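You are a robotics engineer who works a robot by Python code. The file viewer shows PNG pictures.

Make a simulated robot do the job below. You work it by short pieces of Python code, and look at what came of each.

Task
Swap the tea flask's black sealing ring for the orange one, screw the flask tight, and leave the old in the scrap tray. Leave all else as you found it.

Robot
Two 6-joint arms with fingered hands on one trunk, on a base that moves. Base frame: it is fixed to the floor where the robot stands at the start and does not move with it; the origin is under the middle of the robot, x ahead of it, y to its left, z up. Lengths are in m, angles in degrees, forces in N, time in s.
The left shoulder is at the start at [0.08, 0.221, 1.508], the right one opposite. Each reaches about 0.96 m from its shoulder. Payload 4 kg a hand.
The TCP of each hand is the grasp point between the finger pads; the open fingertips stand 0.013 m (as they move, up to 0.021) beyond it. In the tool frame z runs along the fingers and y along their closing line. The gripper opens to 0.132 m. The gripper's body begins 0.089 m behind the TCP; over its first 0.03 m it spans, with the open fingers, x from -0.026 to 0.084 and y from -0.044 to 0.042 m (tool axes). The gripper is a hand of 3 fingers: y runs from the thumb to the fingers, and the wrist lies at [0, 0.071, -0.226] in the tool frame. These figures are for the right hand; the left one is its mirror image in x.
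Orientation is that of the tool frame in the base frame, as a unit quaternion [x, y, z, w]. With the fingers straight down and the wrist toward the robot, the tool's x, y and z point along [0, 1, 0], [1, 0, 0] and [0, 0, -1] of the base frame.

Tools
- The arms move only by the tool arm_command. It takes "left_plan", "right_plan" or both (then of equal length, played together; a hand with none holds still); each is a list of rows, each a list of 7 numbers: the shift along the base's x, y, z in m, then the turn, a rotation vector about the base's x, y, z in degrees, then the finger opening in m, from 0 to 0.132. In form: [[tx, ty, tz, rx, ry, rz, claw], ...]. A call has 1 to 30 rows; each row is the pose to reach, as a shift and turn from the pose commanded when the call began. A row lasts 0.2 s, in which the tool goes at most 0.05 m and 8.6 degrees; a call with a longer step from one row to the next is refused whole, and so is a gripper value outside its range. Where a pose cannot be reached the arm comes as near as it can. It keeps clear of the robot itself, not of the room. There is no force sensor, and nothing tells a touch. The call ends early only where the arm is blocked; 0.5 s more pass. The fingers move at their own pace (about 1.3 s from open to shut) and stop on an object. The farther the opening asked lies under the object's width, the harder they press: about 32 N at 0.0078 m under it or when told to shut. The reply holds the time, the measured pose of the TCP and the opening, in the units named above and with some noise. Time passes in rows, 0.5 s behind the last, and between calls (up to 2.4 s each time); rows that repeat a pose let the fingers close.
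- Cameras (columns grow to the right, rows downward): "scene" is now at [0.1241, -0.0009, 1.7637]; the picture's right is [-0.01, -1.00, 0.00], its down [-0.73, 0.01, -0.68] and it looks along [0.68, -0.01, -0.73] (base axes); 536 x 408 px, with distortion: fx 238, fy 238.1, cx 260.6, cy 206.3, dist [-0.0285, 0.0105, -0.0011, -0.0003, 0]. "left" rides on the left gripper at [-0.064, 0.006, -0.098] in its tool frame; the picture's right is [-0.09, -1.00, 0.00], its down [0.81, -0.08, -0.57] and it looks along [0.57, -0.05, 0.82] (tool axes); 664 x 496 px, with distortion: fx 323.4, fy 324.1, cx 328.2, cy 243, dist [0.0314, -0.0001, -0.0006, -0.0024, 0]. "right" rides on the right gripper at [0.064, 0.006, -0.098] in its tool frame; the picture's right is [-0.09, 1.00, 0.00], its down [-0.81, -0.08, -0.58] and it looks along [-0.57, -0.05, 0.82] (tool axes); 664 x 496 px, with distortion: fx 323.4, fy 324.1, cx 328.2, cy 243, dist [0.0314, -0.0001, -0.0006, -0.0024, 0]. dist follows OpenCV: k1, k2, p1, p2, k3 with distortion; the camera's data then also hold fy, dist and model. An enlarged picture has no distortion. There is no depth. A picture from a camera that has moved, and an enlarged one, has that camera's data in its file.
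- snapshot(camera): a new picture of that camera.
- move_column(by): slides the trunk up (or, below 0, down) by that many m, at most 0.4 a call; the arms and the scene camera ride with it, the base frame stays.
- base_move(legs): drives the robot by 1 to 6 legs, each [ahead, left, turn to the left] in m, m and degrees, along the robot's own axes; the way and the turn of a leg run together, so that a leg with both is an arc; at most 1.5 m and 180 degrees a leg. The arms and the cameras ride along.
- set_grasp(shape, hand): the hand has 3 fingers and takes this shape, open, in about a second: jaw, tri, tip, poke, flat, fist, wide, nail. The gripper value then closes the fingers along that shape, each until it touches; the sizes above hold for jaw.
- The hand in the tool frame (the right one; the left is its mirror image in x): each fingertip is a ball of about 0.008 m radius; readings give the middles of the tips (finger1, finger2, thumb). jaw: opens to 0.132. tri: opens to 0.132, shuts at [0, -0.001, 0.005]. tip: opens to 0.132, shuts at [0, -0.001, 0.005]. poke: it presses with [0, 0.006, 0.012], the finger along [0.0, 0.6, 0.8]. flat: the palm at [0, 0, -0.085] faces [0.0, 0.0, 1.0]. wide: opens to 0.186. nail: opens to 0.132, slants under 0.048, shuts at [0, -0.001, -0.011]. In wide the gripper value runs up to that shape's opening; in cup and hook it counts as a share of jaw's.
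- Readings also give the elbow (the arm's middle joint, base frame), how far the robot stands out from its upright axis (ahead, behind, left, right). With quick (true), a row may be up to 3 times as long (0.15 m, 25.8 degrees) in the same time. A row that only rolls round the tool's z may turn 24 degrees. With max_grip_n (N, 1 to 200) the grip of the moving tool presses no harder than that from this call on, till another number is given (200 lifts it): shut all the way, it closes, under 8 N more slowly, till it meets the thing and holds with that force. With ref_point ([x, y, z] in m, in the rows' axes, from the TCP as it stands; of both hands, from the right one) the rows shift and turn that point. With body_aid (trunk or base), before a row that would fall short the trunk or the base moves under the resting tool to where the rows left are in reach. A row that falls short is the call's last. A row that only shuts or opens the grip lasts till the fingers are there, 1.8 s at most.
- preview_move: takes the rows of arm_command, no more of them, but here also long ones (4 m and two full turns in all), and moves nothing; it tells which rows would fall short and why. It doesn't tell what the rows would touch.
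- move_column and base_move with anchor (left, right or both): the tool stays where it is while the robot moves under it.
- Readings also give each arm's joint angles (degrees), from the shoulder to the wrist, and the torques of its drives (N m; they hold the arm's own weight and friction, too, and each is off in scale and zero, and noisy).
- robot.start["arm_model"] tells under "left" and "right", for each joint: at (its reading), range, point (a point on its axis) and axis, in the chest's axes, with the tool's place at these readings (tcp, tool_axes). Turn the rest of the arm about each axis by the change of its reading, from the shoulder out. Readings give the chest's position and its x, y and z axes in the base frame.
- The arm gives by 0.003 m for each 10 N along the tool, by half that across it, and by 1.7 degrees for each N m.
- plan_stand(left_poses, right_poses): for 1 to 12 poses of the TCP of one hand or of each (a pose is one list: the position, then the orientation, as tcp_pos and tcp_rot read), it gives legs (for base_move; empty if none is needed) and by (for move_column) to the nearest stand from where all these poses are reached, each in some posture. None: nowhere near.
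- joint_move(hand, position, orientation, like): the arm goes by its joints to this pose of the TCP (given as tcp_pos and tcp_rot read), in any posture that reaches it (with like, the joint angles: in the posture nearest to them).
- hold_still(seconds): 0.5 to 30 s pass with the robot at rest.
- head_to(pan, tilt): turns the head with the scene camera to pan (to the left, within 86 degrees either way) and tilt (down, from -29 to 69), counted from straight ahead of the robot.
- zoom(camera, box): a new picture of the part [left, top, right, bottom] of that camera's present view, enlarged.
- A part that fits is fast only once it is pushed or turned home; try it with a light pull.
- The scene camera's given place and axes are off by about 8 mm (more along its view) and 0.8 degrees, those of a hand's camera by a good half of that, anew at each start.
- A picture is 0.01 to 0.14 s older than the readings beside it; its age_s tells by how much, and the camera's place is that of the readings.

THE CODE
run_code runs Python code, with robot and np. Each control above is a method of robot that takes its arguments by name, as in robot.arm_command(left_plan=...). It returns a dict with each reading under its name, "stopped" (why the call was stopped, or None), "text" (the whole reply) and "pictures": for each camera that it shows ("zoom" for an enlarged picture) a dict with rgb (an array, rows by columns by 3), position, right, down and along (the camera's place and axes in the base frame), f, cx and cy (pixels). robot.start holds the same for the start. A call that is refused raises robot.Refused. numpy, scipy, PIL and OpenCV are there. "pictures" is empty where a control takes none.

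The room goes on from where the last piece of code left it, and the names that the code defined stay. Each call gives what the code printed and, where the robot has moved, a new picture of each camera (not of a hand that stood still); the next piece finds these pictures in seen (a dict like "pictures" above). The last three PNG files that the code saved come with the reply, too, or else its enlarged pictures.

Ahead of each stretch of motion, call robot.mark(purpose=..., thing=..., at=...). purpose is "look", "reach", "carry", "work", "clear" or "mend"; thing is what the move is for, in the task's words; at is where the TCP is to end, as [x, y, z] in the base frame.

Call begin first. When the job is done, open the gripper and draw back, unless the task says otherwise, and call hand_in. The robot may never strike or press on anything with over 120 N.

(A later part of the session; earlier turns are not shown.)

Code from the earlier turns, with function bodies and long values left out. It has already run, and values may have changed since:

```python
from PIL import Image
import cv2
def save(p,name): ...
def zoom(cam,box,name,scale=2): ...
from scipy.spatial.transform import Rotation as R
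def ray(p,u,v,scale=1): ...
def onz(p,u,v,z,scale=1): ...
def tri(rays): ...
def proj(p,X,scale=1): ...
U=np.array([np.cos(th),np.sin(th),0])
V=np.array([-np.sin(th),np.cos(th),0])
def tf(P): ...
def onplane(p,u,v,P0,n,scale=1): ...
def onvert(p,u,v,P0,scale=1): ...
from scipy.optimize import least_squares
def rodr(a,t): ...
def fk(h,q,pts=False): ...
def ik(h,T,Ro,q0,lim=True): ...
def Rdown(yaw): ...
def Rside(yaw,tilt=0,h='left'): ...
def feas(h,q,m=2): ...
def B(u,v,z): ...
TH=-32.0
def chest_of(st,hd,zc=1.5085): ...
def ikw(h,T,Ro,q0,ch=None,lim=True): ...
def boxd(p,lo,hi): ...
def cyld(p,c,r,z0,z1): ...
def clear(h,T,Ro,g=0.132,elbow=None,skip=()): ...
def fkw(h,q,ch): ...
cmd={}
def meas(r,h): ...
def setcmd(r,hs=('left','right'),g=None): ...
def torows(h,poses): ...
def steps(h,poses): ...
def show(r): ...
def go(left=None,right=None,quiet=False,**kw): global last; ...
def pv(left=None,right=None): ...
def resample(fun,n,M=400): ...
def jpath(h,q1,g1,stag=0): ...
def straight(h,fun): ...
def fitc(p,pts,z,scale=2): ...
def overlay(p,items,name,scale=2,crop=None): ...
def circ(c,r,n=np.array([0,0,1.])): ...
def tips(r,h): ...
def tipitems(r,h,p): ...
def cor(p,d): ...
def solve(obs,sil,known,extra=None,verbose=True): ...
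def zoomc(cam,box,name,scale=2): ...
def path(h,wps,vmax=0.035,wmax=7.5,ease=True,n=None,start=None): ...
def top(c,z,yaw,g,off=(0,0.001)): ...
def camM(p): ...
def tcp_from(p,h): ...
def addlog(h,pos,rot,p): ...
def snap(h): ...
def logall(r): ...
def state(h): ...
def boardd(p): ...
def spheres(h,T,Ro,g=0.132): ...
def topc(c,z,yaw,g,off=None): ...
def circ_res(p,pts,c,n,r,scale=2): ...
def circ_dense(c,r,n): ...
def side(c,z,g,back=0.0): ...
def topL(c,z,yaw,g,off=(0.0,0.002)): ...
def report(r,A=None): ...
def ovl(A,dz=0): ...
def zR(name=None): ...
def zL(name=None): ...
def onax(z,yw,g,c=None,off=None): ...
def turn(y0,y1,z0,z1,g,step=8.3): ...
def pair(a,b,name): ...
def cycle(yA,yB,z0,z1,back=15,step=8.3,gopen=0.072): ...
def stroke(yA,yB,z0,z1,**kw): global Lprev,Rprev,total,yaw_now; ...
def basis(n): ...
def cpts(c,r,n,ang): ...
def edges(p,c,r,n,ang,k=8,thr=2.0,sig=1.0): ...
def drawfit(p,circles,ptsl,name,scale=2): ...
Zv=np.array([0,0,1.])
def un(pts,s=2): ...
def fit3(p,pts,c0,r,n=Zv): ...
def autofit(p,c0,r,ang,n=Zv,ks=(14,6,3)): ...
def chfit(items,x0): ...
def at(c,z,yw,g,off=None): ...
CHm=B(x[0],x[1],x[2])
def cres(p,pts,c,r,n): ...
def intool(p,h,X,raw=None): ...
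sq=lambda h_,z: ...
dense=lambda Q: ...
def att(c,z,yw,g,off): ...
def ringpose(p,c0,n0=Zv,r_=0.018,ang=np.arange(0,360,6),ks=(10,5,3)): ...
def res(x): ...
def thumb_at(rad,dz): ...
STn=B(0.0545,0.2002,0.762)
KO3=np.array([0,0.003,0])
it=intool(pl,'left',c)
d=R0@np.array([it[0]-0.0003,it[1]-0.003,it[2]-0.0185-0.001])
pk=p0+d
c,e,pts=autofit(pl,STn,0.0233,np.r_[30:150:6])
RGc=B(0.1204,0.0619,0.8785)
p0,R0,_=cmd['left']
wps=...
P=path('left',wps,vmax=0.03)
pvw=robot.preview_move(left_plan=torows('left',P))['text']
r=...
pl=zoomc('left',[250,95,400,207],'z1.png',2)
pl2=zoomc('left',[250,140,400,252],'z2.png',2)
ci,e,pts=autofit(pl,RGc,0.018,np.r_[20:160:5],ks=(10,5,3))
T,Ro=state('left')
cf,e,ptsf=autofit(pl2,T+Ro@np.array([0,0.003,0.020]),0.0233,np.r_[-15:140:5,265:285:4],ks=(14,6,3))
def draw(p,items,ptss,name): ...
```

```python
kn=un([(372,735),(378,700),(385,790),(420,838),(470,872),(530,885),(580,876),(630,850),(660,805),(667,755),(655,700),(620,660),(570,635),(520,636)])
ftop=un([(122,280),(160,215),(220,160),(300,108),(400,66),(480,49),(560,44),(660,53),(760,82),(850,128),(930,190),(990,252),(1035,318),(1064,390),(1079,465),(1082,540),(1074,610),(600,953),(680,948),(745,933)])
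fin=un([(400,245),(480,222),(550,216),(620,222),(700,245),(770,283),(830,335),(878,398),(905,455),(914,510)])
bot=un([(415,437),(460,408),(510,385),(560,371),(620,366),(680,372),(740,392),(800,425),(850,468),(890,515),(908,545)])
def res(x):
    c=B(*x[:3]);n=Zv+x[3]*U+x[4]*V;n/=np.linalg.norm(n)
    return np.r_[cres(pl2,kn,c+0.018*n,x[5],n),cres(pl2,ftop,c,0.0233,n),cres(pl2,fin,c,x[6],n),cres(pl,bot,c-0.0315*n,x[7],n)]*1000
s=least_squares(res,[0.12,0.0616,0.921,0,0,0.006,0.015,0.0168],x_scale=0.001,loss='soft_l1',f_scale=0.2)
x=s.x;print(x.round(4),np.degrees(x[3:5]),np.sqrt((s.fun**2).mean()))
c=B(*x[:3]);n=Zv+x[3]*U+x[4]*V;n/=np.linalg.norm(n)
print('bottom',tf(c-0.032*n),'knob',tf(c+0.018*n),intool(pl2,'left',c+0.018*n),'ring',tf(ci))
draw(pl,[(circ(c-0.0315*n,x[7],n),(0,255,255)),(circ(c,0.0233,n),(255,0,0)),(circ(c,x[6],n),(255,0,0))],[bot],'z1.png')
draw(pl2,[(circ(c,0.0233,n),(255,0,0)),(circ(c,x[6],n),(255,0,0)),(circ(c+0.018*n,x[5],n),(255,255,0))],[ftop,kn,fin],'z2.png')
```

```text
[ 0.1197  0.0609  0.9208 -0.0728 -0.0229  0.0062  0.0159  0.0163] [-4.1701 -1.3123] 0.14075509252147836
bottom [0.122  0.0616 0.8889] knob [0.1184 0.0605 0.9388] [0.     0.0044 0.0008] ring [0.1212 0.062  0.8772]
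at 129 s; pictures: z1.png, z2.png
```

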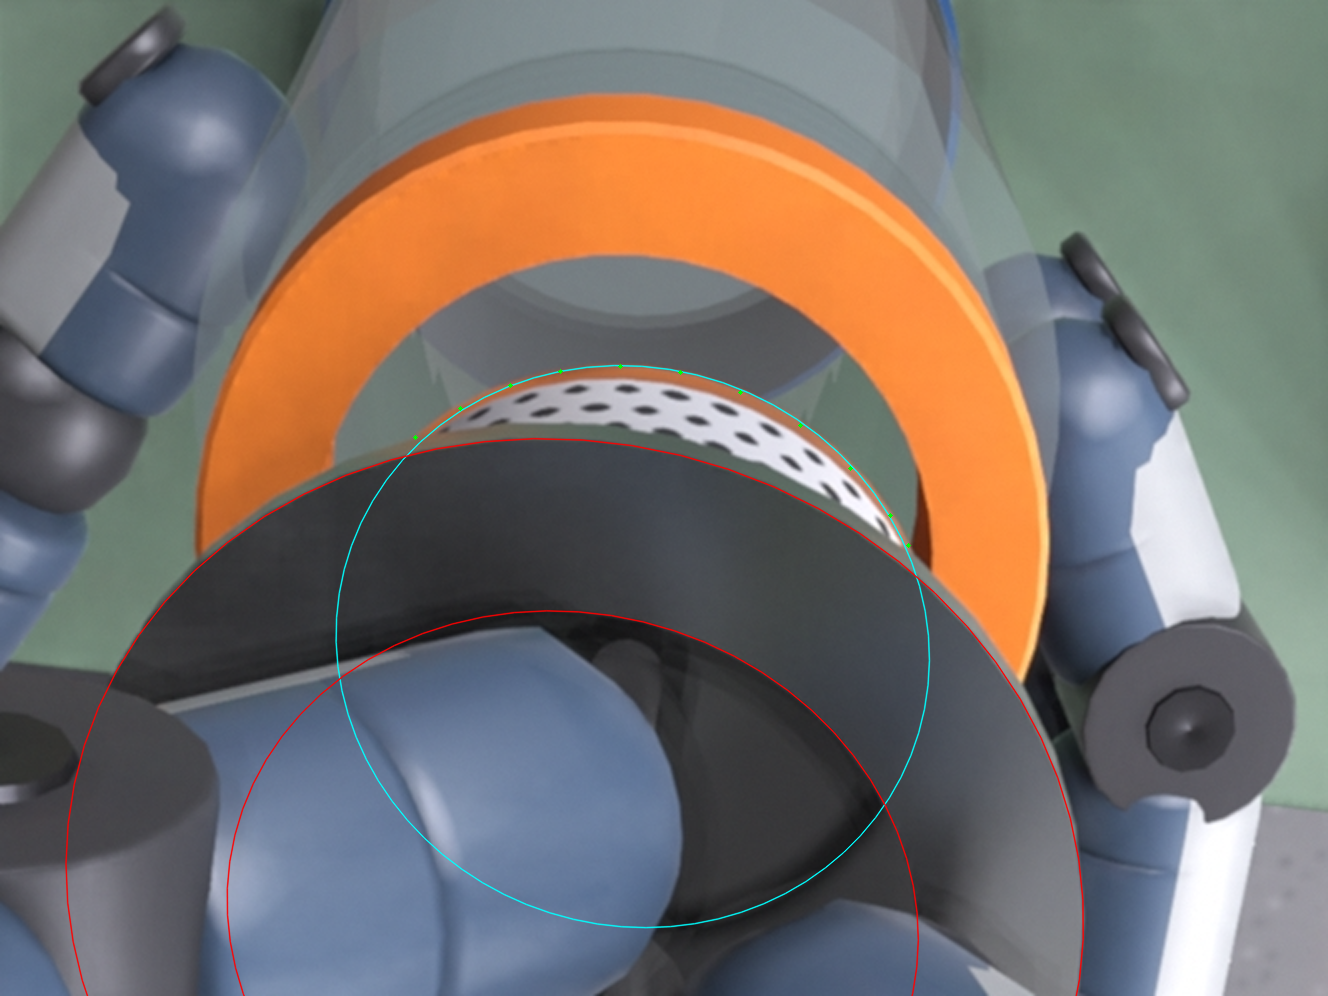

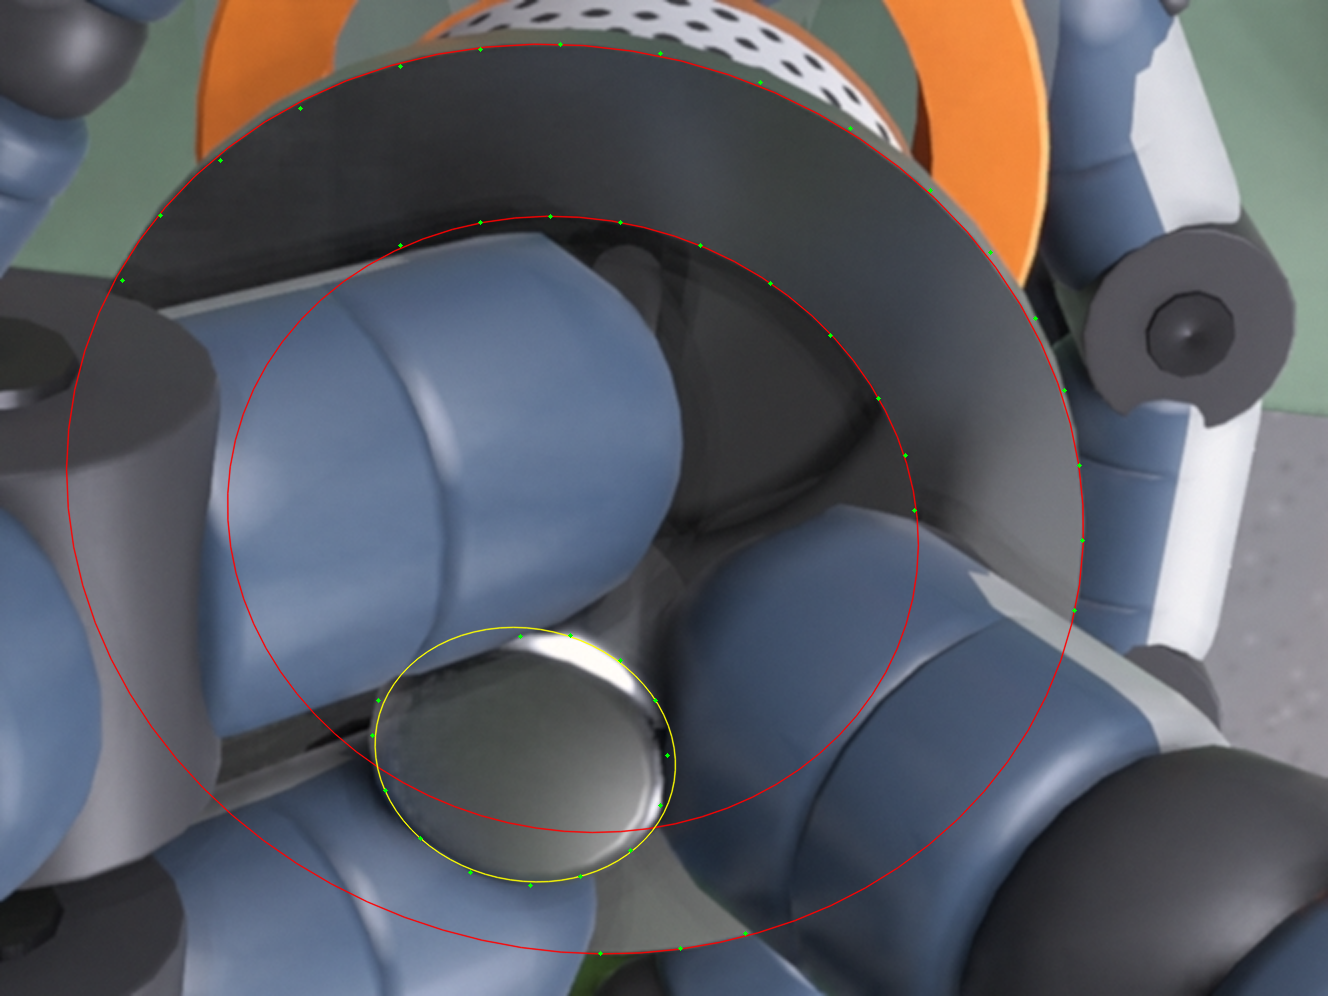

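```python
n_=Zv+np.tan(np.radians(-4.2))*U+np.tan(np.radians(-0.8))*V;n_/=np.linalg.norm(n_)
ax=np.cross(n_,Zv);Rc=R.from_rotvec(ax/np.linalg.norm(ax)*np.arcsin(np.linalg.norm(ax))).as_matrix()
bt_=c-0.032*n_
T,Ro=state('left');p0,R0,_=cmd['left']
tgt=B(0.1212,0.062,0.8812)
Tn=tgt+Rc@(T-bt_);pn=p0+(Tn-T);Rn_=Rc@R0
print(tf(pn))
P=path('left',[(pn,Rn_,0.0)],n=3)
print(robot.preview_move(left_plan=torows('left',P))['text'])
r=go(P);logall(r);report(r)
pl=zoomc('left',[240,100,410,227],'z1.png',2)
pr=zoomc('right',[190,0,420,172],'z2.png',2)
```

```text
[0.126  0.0628 0.9316]
every row is in reach
left fingertips at the last pose, as now bent (base frame): [[0.711, -0.063, 0.927], [0.697, -0.083, 0.926], [0.719, -0.082, 0.927]]
left uvz [0.1266 0.0636 0.9308] err mm [ 0.9  0.4 -0.8] deg [ 0.07  0.19 -0.05] w 0.0006 q [-21.  -5.   0. 106.  18. -70. 151.] tq [-0.52  7.92 -1.34  9.2   0.26  0.41  0.15]
right uvz [0.1199 0.0574 0.8179] err mm [ 0.7 -0.7 -3.4] deg [ 0.15  0.06 -0.06] w 0.0512 q [-28.   1.   0.  35. 130. -62. -61.] tq [-0.47  6.28 -1.36  5.36  0.25 -1.11 -0.22]
t 129.9 chest [0.3138, -0.2592, 1.5079] stopped None
left state [0.1271 0.0639 0.9303] [ 1.6  0.4 -1.2] [-0.02  0.3   0.09] tips [[-0.0114, 0.0076, 0.0046], [0.012, 0.0103, 0.0066], [0.0001, -0.0077, 0.0044]]
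right state [0.1193 0.0585 0.8185] [ 0.8  0.5 -2.7] [ 0.1   0.01 -0.15] tips [[0.0124, 0.0346, 0.005], [-0.0122, 0.0344, 0.004], [-0.0001, -0.0334, 0.0031]]
at 130 s; pictures: scene, left, z1.png, z2.png
```

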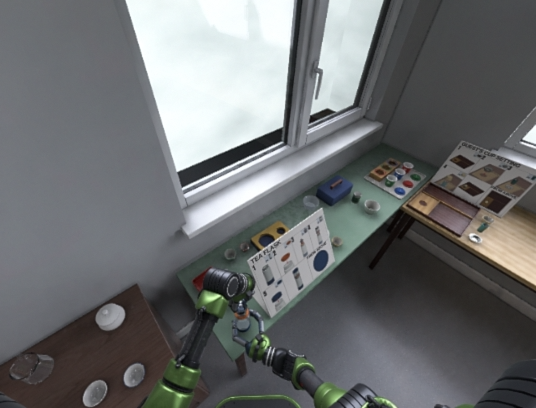

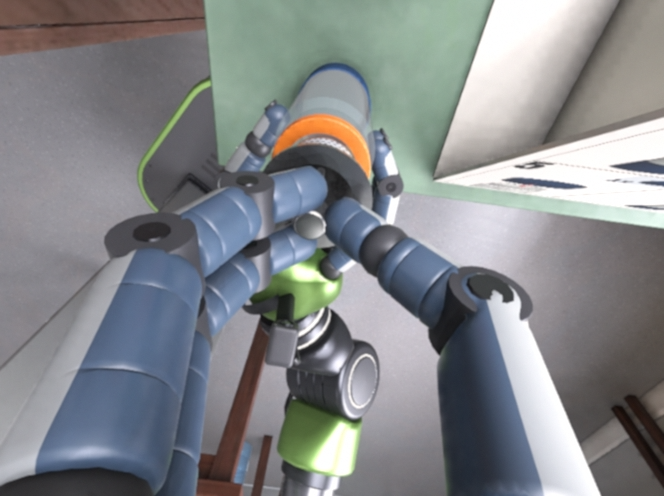

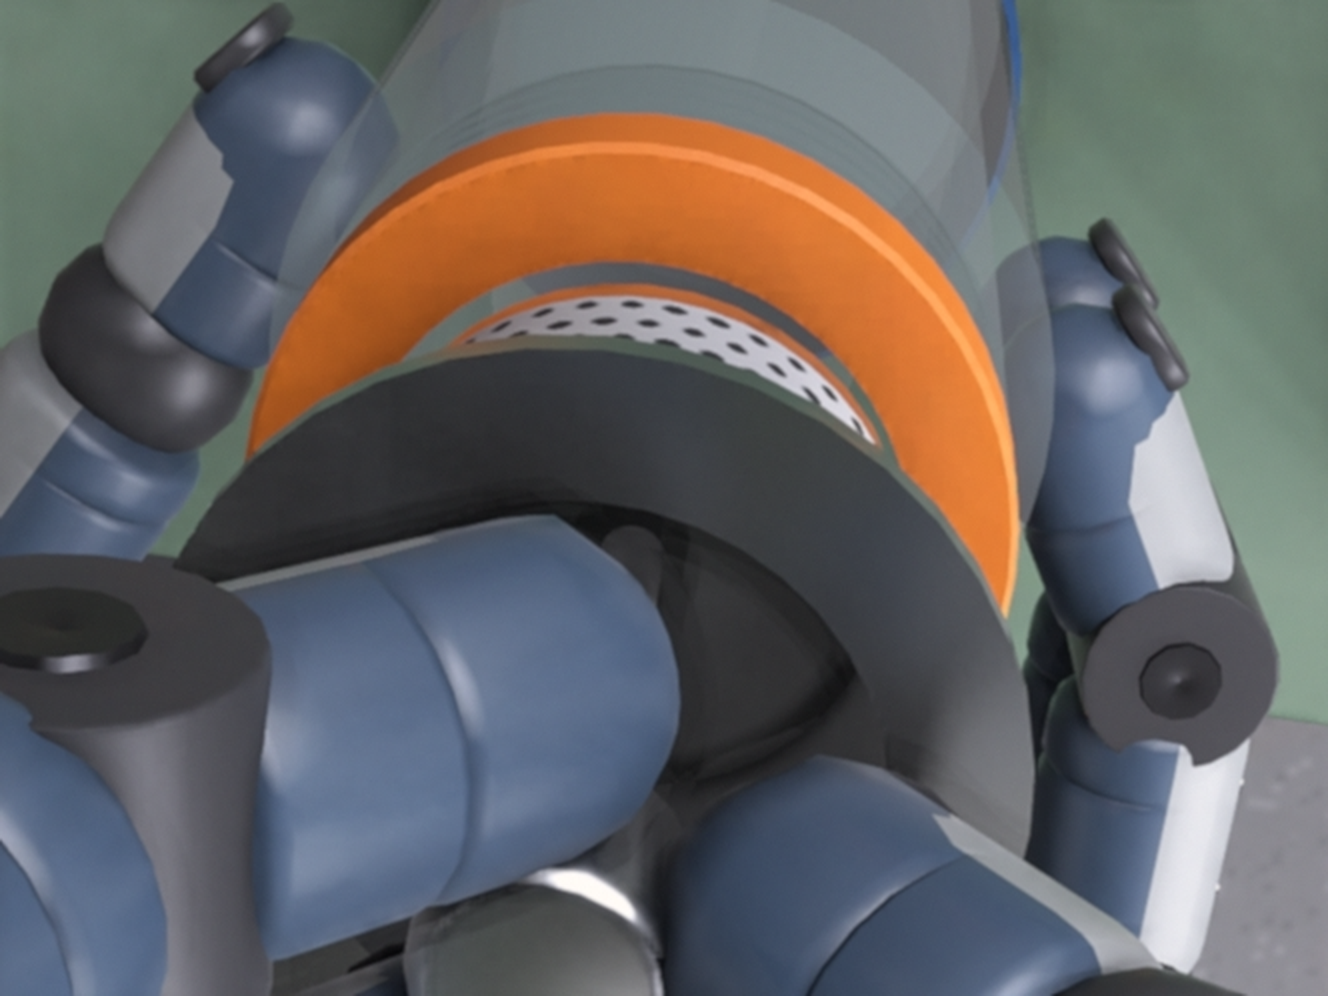

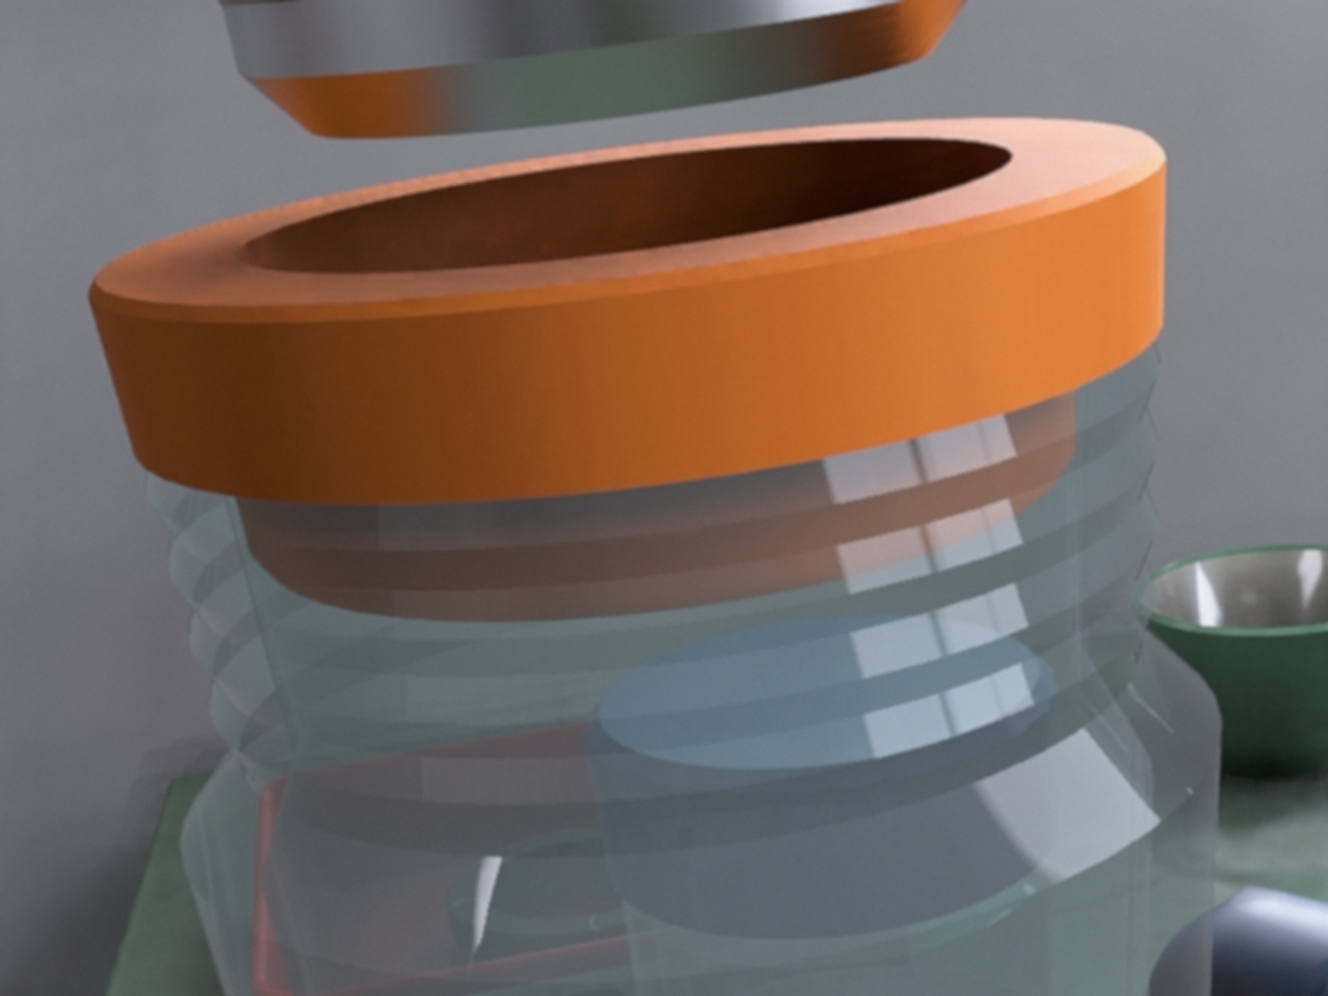

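```python
rinR=un([(245,255),(290,270),(380,273),(500,268),(620,256),(740,238),(860,212),(960,184),(1012,156),(960,139),(860,141),(740,152),(620,166),(500,185),(380,210),(290,237)])
cR_,e=fit3(pr,rinR,RGc,0.018);print('ring R',tf(cR_),e)
b0=un([(314,133),(360,139),(440,135),(520,128),(620,117),(720,102),(820,84),(890,68),(926,54)])
b1=un([(242,74),(290,78),(360,74),(440,66),(540,55),(640,42),(740,27),(840,10)])
ci,e,pts=autofit(pl,RGc,0.018,np.r_[40:135:4],ks=(6,4,3));print('ring L',tf(ci),e)
bL_=un([(455,340),(490,316),(540,295),(590,285),(640,284),(700,295),(760,322),(810,360),(850,400),(878,438)])
rinL=un([(405,358),(440,322),(490,291),(550,269),(610,262),(670,267),(730,285),(790,319),(840,364),(880,420),(900,465)])
def res(x):
    rg=B(*x[:3]);b=B(*x[3:6]);dL=x[6]*U+x[7]*V+x[8]*Zv
    return np.r_[cres(pr,rinR,rg,0.018,Zv),cres(pr,b0,b,x[9],Zv),cres(pr,b1,b+x[10]*Zv,x[11],Zv),cres(pl,rinL,rg+dL,0.018,Zv),cres(pl,bL_,b+x[10]*Zv+dL,x[11],Zv),x[6:9]*0.1]*1000
s=least_squares(res,[0.1205,0.062,0.8785,0.1205,0.063,0.883,0,0,0,0.0145,0.0025,0.017],x_scale=0.001,loss='soft_l1',f_scale=0.2)
x=s.x;print(x.round(4),np.sqrt((s.fun**2).mean()),'offset',(x[3:6]-x[:3]).round(4))
```

```text
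ring R [0.1198 0.0605 0.8782] 0.24691320781049747
ring L [0.1204 0.0627 0.8816] 0.15548595274808275
[ 0.1197  0.0608  0.8781  0.1201  0.0621  0.8824  0.0022  0.0016 -0.0012  0.0143  0.0011  0.0171] 0.22709950361961087 offset [0.0004 0.0013 0.0043]
at 130 s; pictures: none, as the robot has not moved
```

```python
p0,R0,_=cmd['left']
dxy=-0.0005*U-0.0013*V
P=[(p0+dxy-z*Zv,R0,0.0) for z in (0.002,0.006,0.012,0.019,0.026,0.031,0.0335)]
r=go(P);logall(r);report(r)
pl=zoomc('left',[230,120,410,255],'z1.png',2)
pr=zoomc('right',[190,0,420,172],'z2.png',2)
```

```text
left uvz [0.1261 0.0623 0.8979] err mm [ 0.9  0.5 -0.2] deg [ 0.07  0.19 -0.05] w 0.0006 q [-21.  -6.   0. 101.  18. -65. 149.] tq [ 0.28  8.19 -1.28  9.5   0.21  0.52  0.09]
right uvz [0.1199 0.0574 0.8179] err mm [ 0.7 -0.7 -3.4] deg [ 0.22 -0.09 -0.06] w 0.0512 q [-28.   1.   0.  35. 130. -62. -61.] tq [-0.45  6.32 -1.49  5.32  0.22 -1.14 -0.22]
t 131.7 chest [0.3136, -0.2592, 1.5079] stopped None
left state [0.1253 0.0607 0.8972] [-0.5 -0.5 -0.9] [0.13 0.27 0.1 ] tips [[-0.0114, 0.0076, 0.0046], [0.012, 0.0103, 0.0066], [0.0001, -0.0077, 0.0044]]
right state [0.1193 0.0585 0.8185] [ 0.8  0.5 -2.7] [ 0.1   0.01 -0.15] tips [[0.0124, 0.0346, 0.005], [-0.0122, 0.0344, 0.004], [-0.0001, -0.0334, 0.0031]]
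at 132 s; pictures: scene, left, z1.png, z2.png
```

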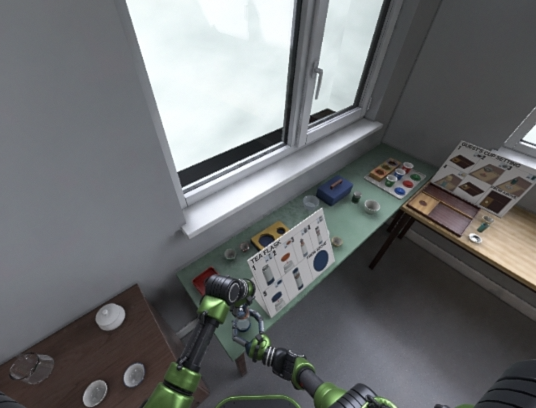

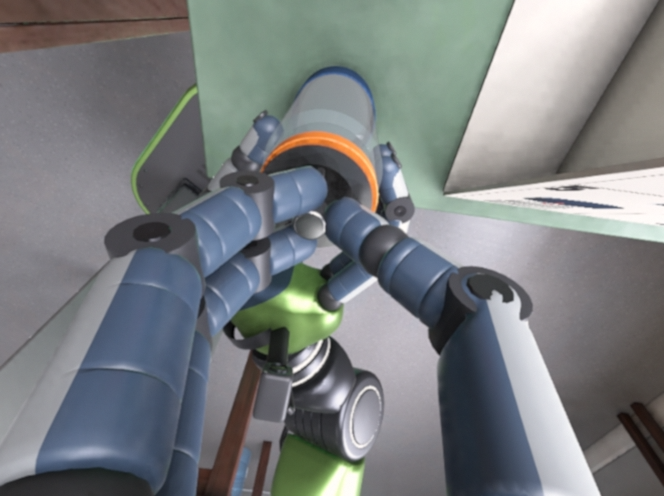

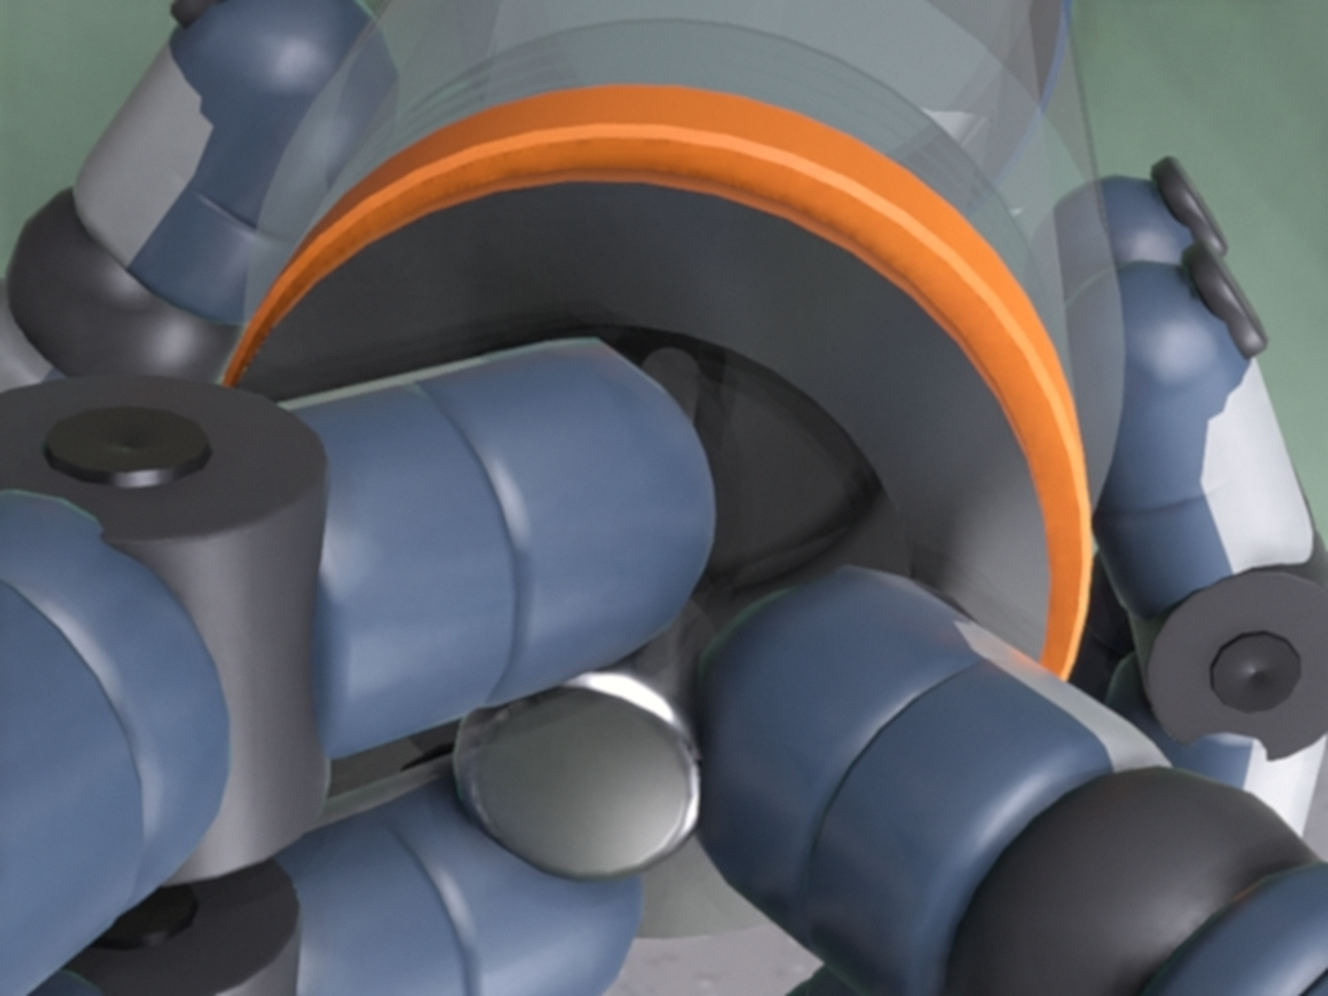

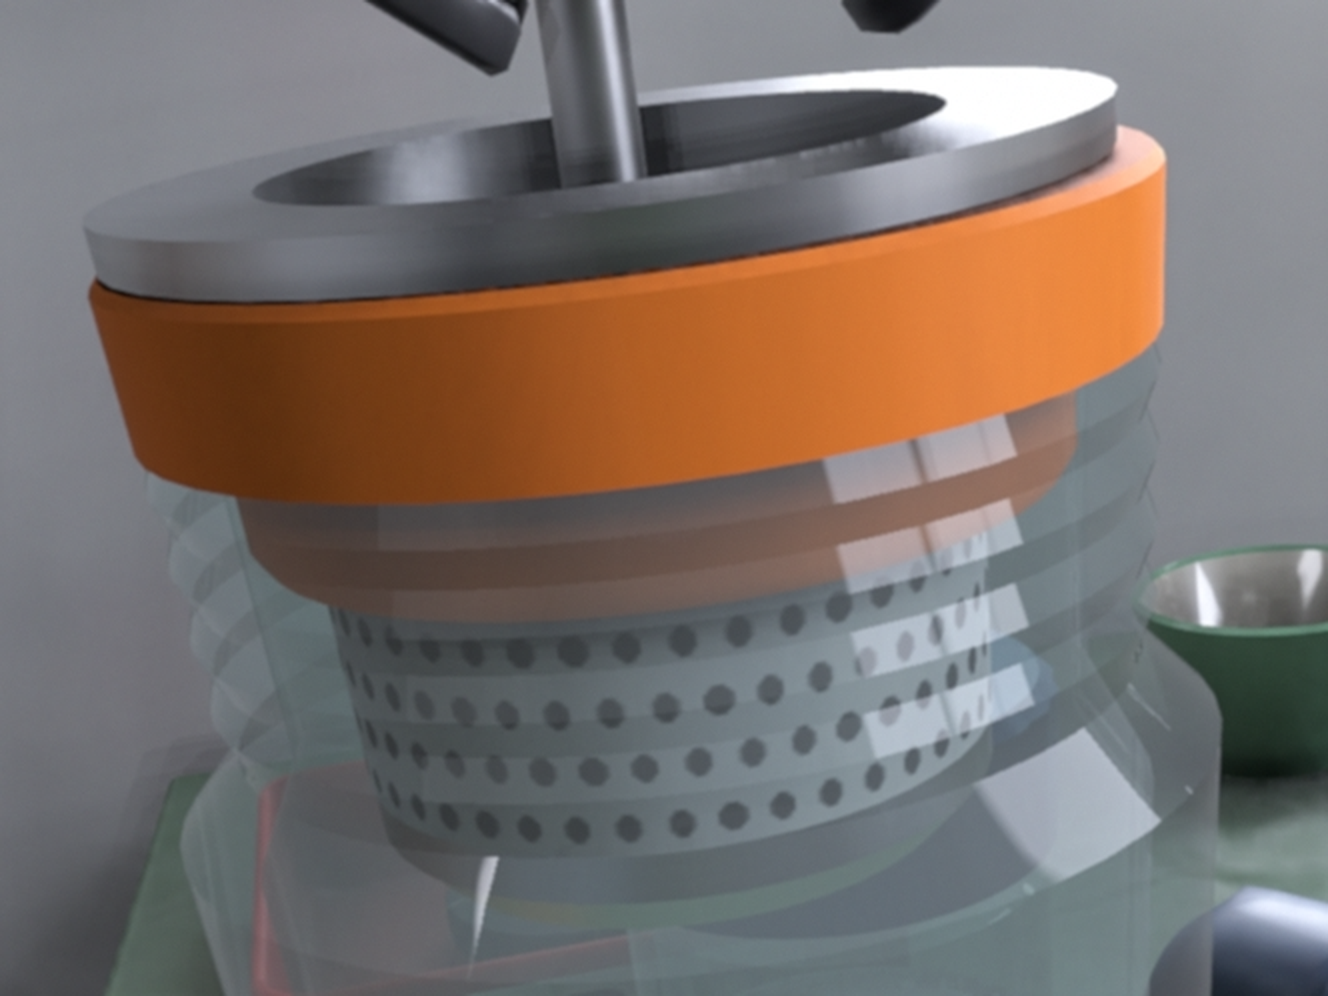

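```python
p0,R0,_=cmd['left']
CO=np.array([0,0.002,0])
rel=[(p0,R0,0.028)]
wps=[(p0+0.02*Zv,R0,0.04),
     (B(0.112,0.10,0.925),Rdown(184+TH),0.06),
     (B(0.118,0.165,0.885),Rdown(191+TH),0.08),
     at(CHm,0.828,195,0.08,CO)]
P=rel+path('left',wps,start=rel[-1])
print(len(P))
for p,Ro,g in P: print(tf(p).round(3),clear('left',p,Ro,g,skip=('str','body')))
for z in (0.80,0.77,0.749):
    p,Ro,g=at(CHm,z,195,0.078,CO);print(z,clear('left',p,Ro,g,skip=('str','cham','table')))
ext=P+[at(CHm,z,195,0.078,CO) for z in (0.80,0.77,0.749)]
print(robot.preview_move(left_plan=torows('left',ext))['text'])
```

```text
9
[0.126 0.061 0.898] (np.float64(0.058), 'board', 5)
[0.126 0.061 0.918] (np.float64(0.064), 'board', 5)
[0.118 0.081 0.924] (np.float64(0.056), 'board', 5)
[0.11  0.111 0.923] (np.float64(0.045), 'board', 5)
[0.11  0.142 0.907] (np.float64(0.041), 'board', 5)
[0.118 0.165 0.885] (np.float64(0.052), 'board', 5)
[0.13  0.177 0.865] (np.float64(0.041), 'cham', 2)
[0.141 0.186 0.846] (np.float64(0.023), 'cham', 2)
[0.152 0.194 0.827] (np.float64(0.012), 'cham', 0)
0.8 (np.float64(0.047), 'tray', 2)
0.77 (np.float64(0.032), 'tray', 2)
0.749 (np.float64(0.032), 'tray', 2)
every row is in reach
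left fingertips at the last pose, as now bent (base frame): [[0.799, 0.034, 0.743], [0.79, 0.011, 0.742], [0.811, 0.017, 0.744]]
at 132 s; pictures: scene
```

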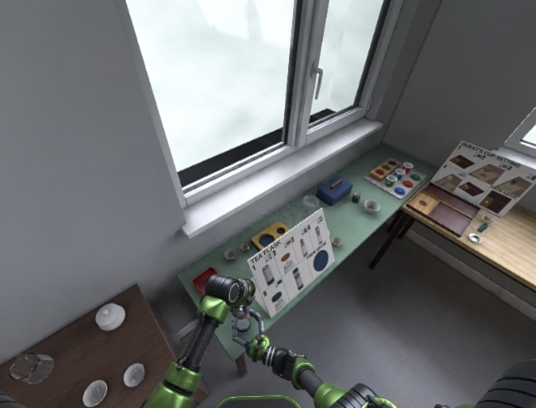

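```python
robot.mark(purpose='clear',thing='strainer of the tea flask',at=[float(x) for x in P[1][0]])
r=go(P[:2],quiet=True)
robot.mark(purpose='reach',thing='upper chamber of the tea flask',at=[float(x) for x in at(CHm,0.749,195,0.078,CO)[0]])
r=go(P[2:]);logall(r);report(r)
pl=zoomc('left',[190,80,470,290],'z1.png',2)
pr=zoomc('right',[190,0,420,172],'z2.png',2)
c,e,pts=autofit(pl,CHm+0.079*Zv,0.0276,np.arange(0,360,6));print(tf(c),e,intool(pl,'left',c))
draw(pl,[(circ(c,0.0276),(255,0,0)),(circ(c-0.079*Zv,0.030),(255,255,0))],[pts],'z1.png')
```

```text
left uvz [0.1515 0.1965 0.8243] err mm [ 1.1  2.4 -3.2] deg [-0.25 -0.04  0.01] w 0.0779 q [ -8.   8.   0.  74.  23. -46. 143.] tq [-0.5  10.77 -1.5   8.46  0.31  0.4   0.05]
right uvz [0.1199 0.0574 0.8179] err mm [ 0.7 -0.7 -3.4] deg [0.08 0.03 0.01] w 0.0512 q [-28.   1.   0.  35. 130. -62. -61.] tq [-0.55  6.23 -1.4   5.04  0.25 -1.06 -0.2 ]
t 135.1 chest [0.3144, -0.2573, 1.5087] stopped None
left state [0.1525 0.1958 0.8243] [ 1.6  1.2 -3.2] [ 0.02 -0.03  0.15] tips [[-0.0117, 0.0479, 0.0046], [0.0117, 0.0469, 0.0053], [-0.0006, -0.0491, 0.0042]]
right state [0.1193 0.0585 0.8185] [ 0.8  0.5 -2.7] [ 0.1   0.01 -0.16] tips [[0.0124, 0.0346, 0.005], [-0.0122, 0.0344, 0.004], [-0.0001, -0.0334, 0.0031]]
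[0.1495 0.1972 0.8139] 0.1705674042779096 [-0.0022  0.0026  0.0104]
at 135 s; pictures: scene, left, z2.png, z1.png
```

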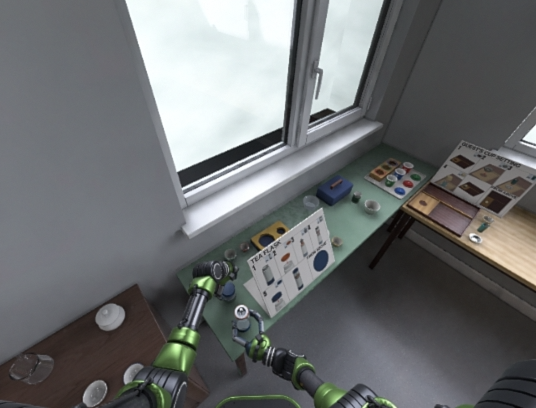

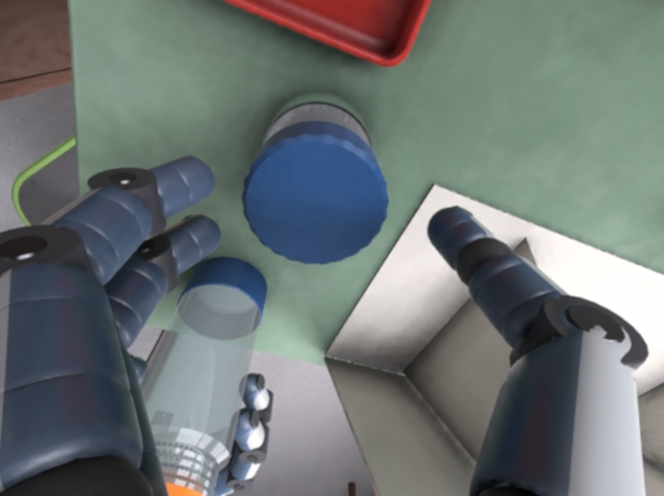

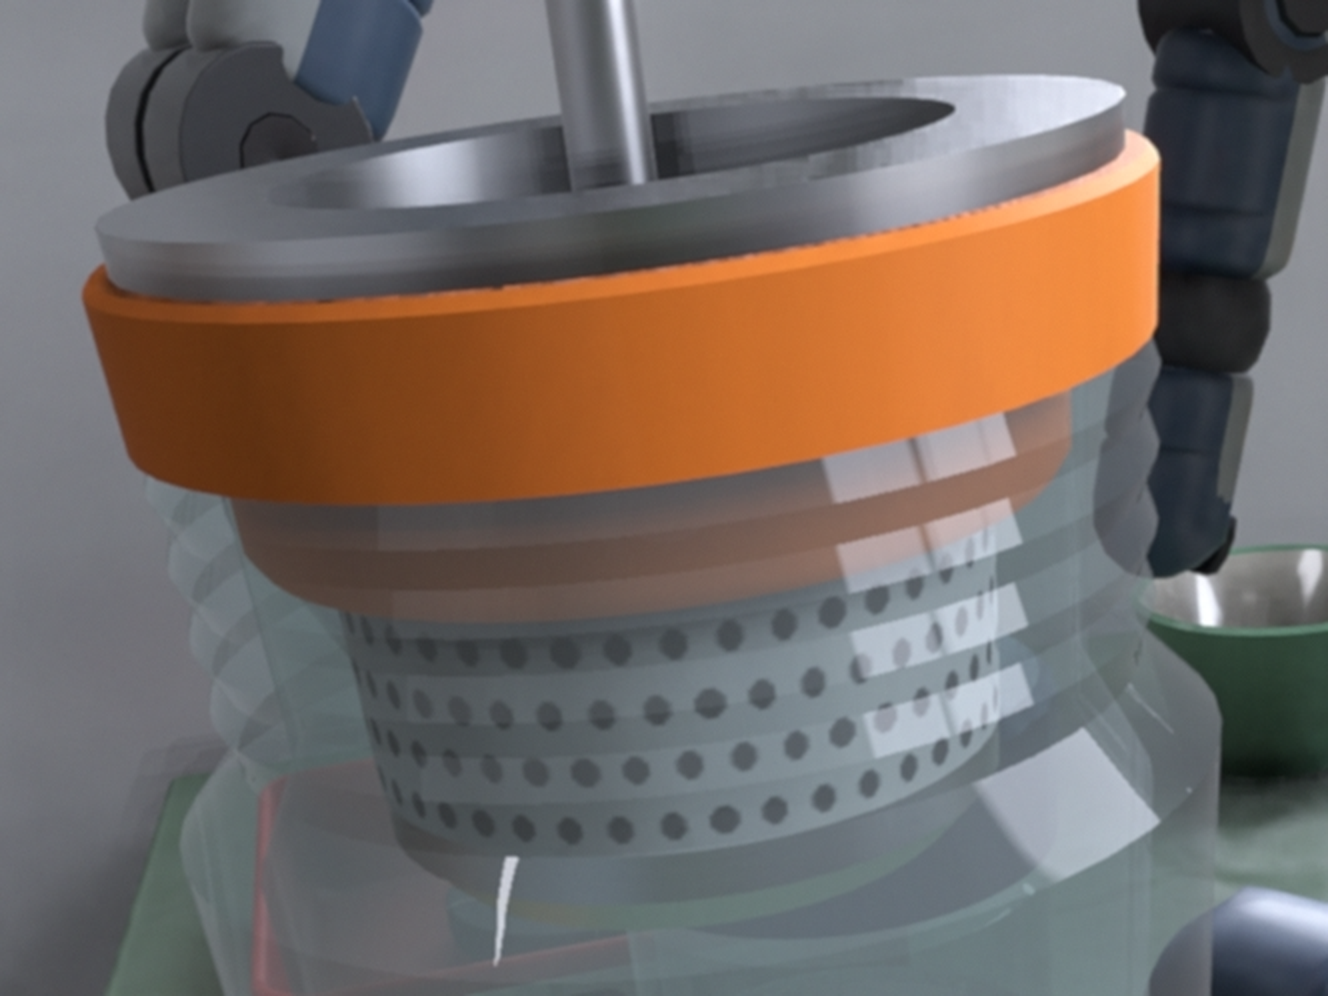

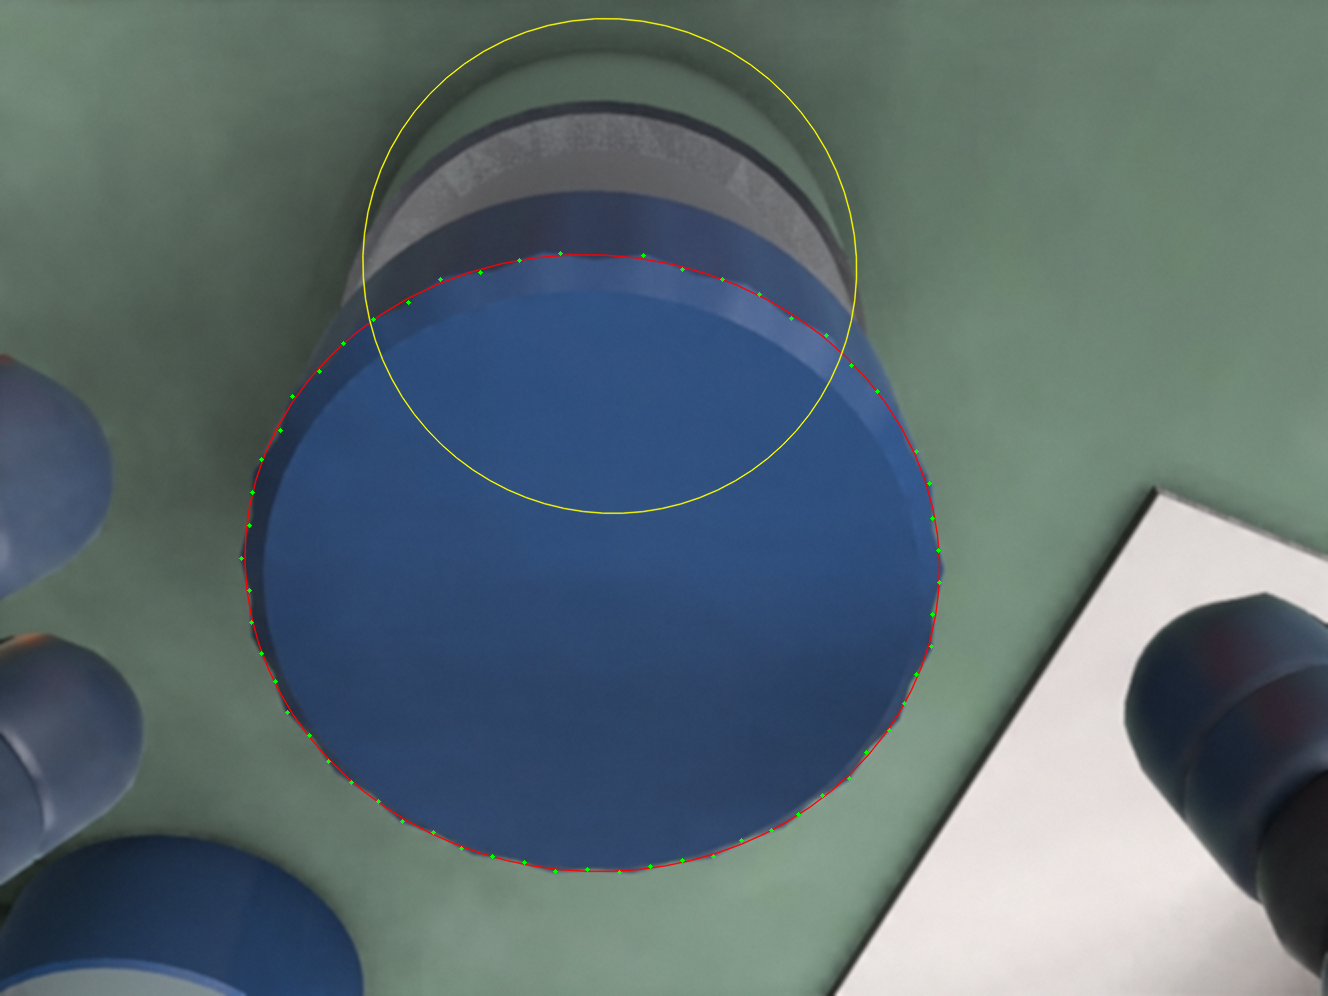

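```python
P=[at(CHm,z,195,0.078,CO) for z in (0.810,0.789,0.770,0.757,0.7505,0.749)]
r=go(P);logall(r);report(r)
pl=zoomc('left',[130,130,530,430],'z1.png',2)
overlay(pl,[(circ(CHm+0.079*Zv,0.0276),(255,0,0)),(circ(CHm,0.030),(255,255,0)),(circ(CHm+0.027*Zv,0.030),(255,255,0))],'z1.png')
print(intool(pl,'left',CHm))
```

```text
left uvz [0.1525 0.1941 0.7478] err mm [ 0.6 -0.2 -0.7] deg [-0.12 -0.23  0.01] w 0.0768 q [ -9.  13.   0.  52.  32. -32. 132.] tq [ 0.28 13.43 -1.71  8.02  0.32  0.47  0.03]
right uvz [0.1199 0.0574 0.8179] err mm [ 0.7 -0.7 -3.4] deg [0.08 0.03 0.01] w 0.0512 q [-28.   1.   0.  35. 130. -62. -61.] tq [-0.55  6.15 -1.3   5.25  0.17 -1.01 -0.16]
t 136.8 chest [0.3142, -0.2573, 1.5087] stopped None
left state [0.1537 0.1938 0.7483] [ 1.6 -1.  -0.2] [-0.22 -0.2   0.07] tips [[-0.0115, 0.0478, 0.0044], [0.0117, 0.0469, 0.0053], [0.0004, -0.0483, 0.0036]]
right state [0.1193 0.0585 0.8186] [ 0.8  0.5 -2.7] [ 0.11  0.   -0.15] tips [[0.0124, 0.0346, 0.005], [-0.0122, 0.0344, 0.004], [-0.0001, -0.0334, 0.0031]]
[-0.001   0.0035  0.0179]
at 137 s; pictures: scene, left, z1.png
```

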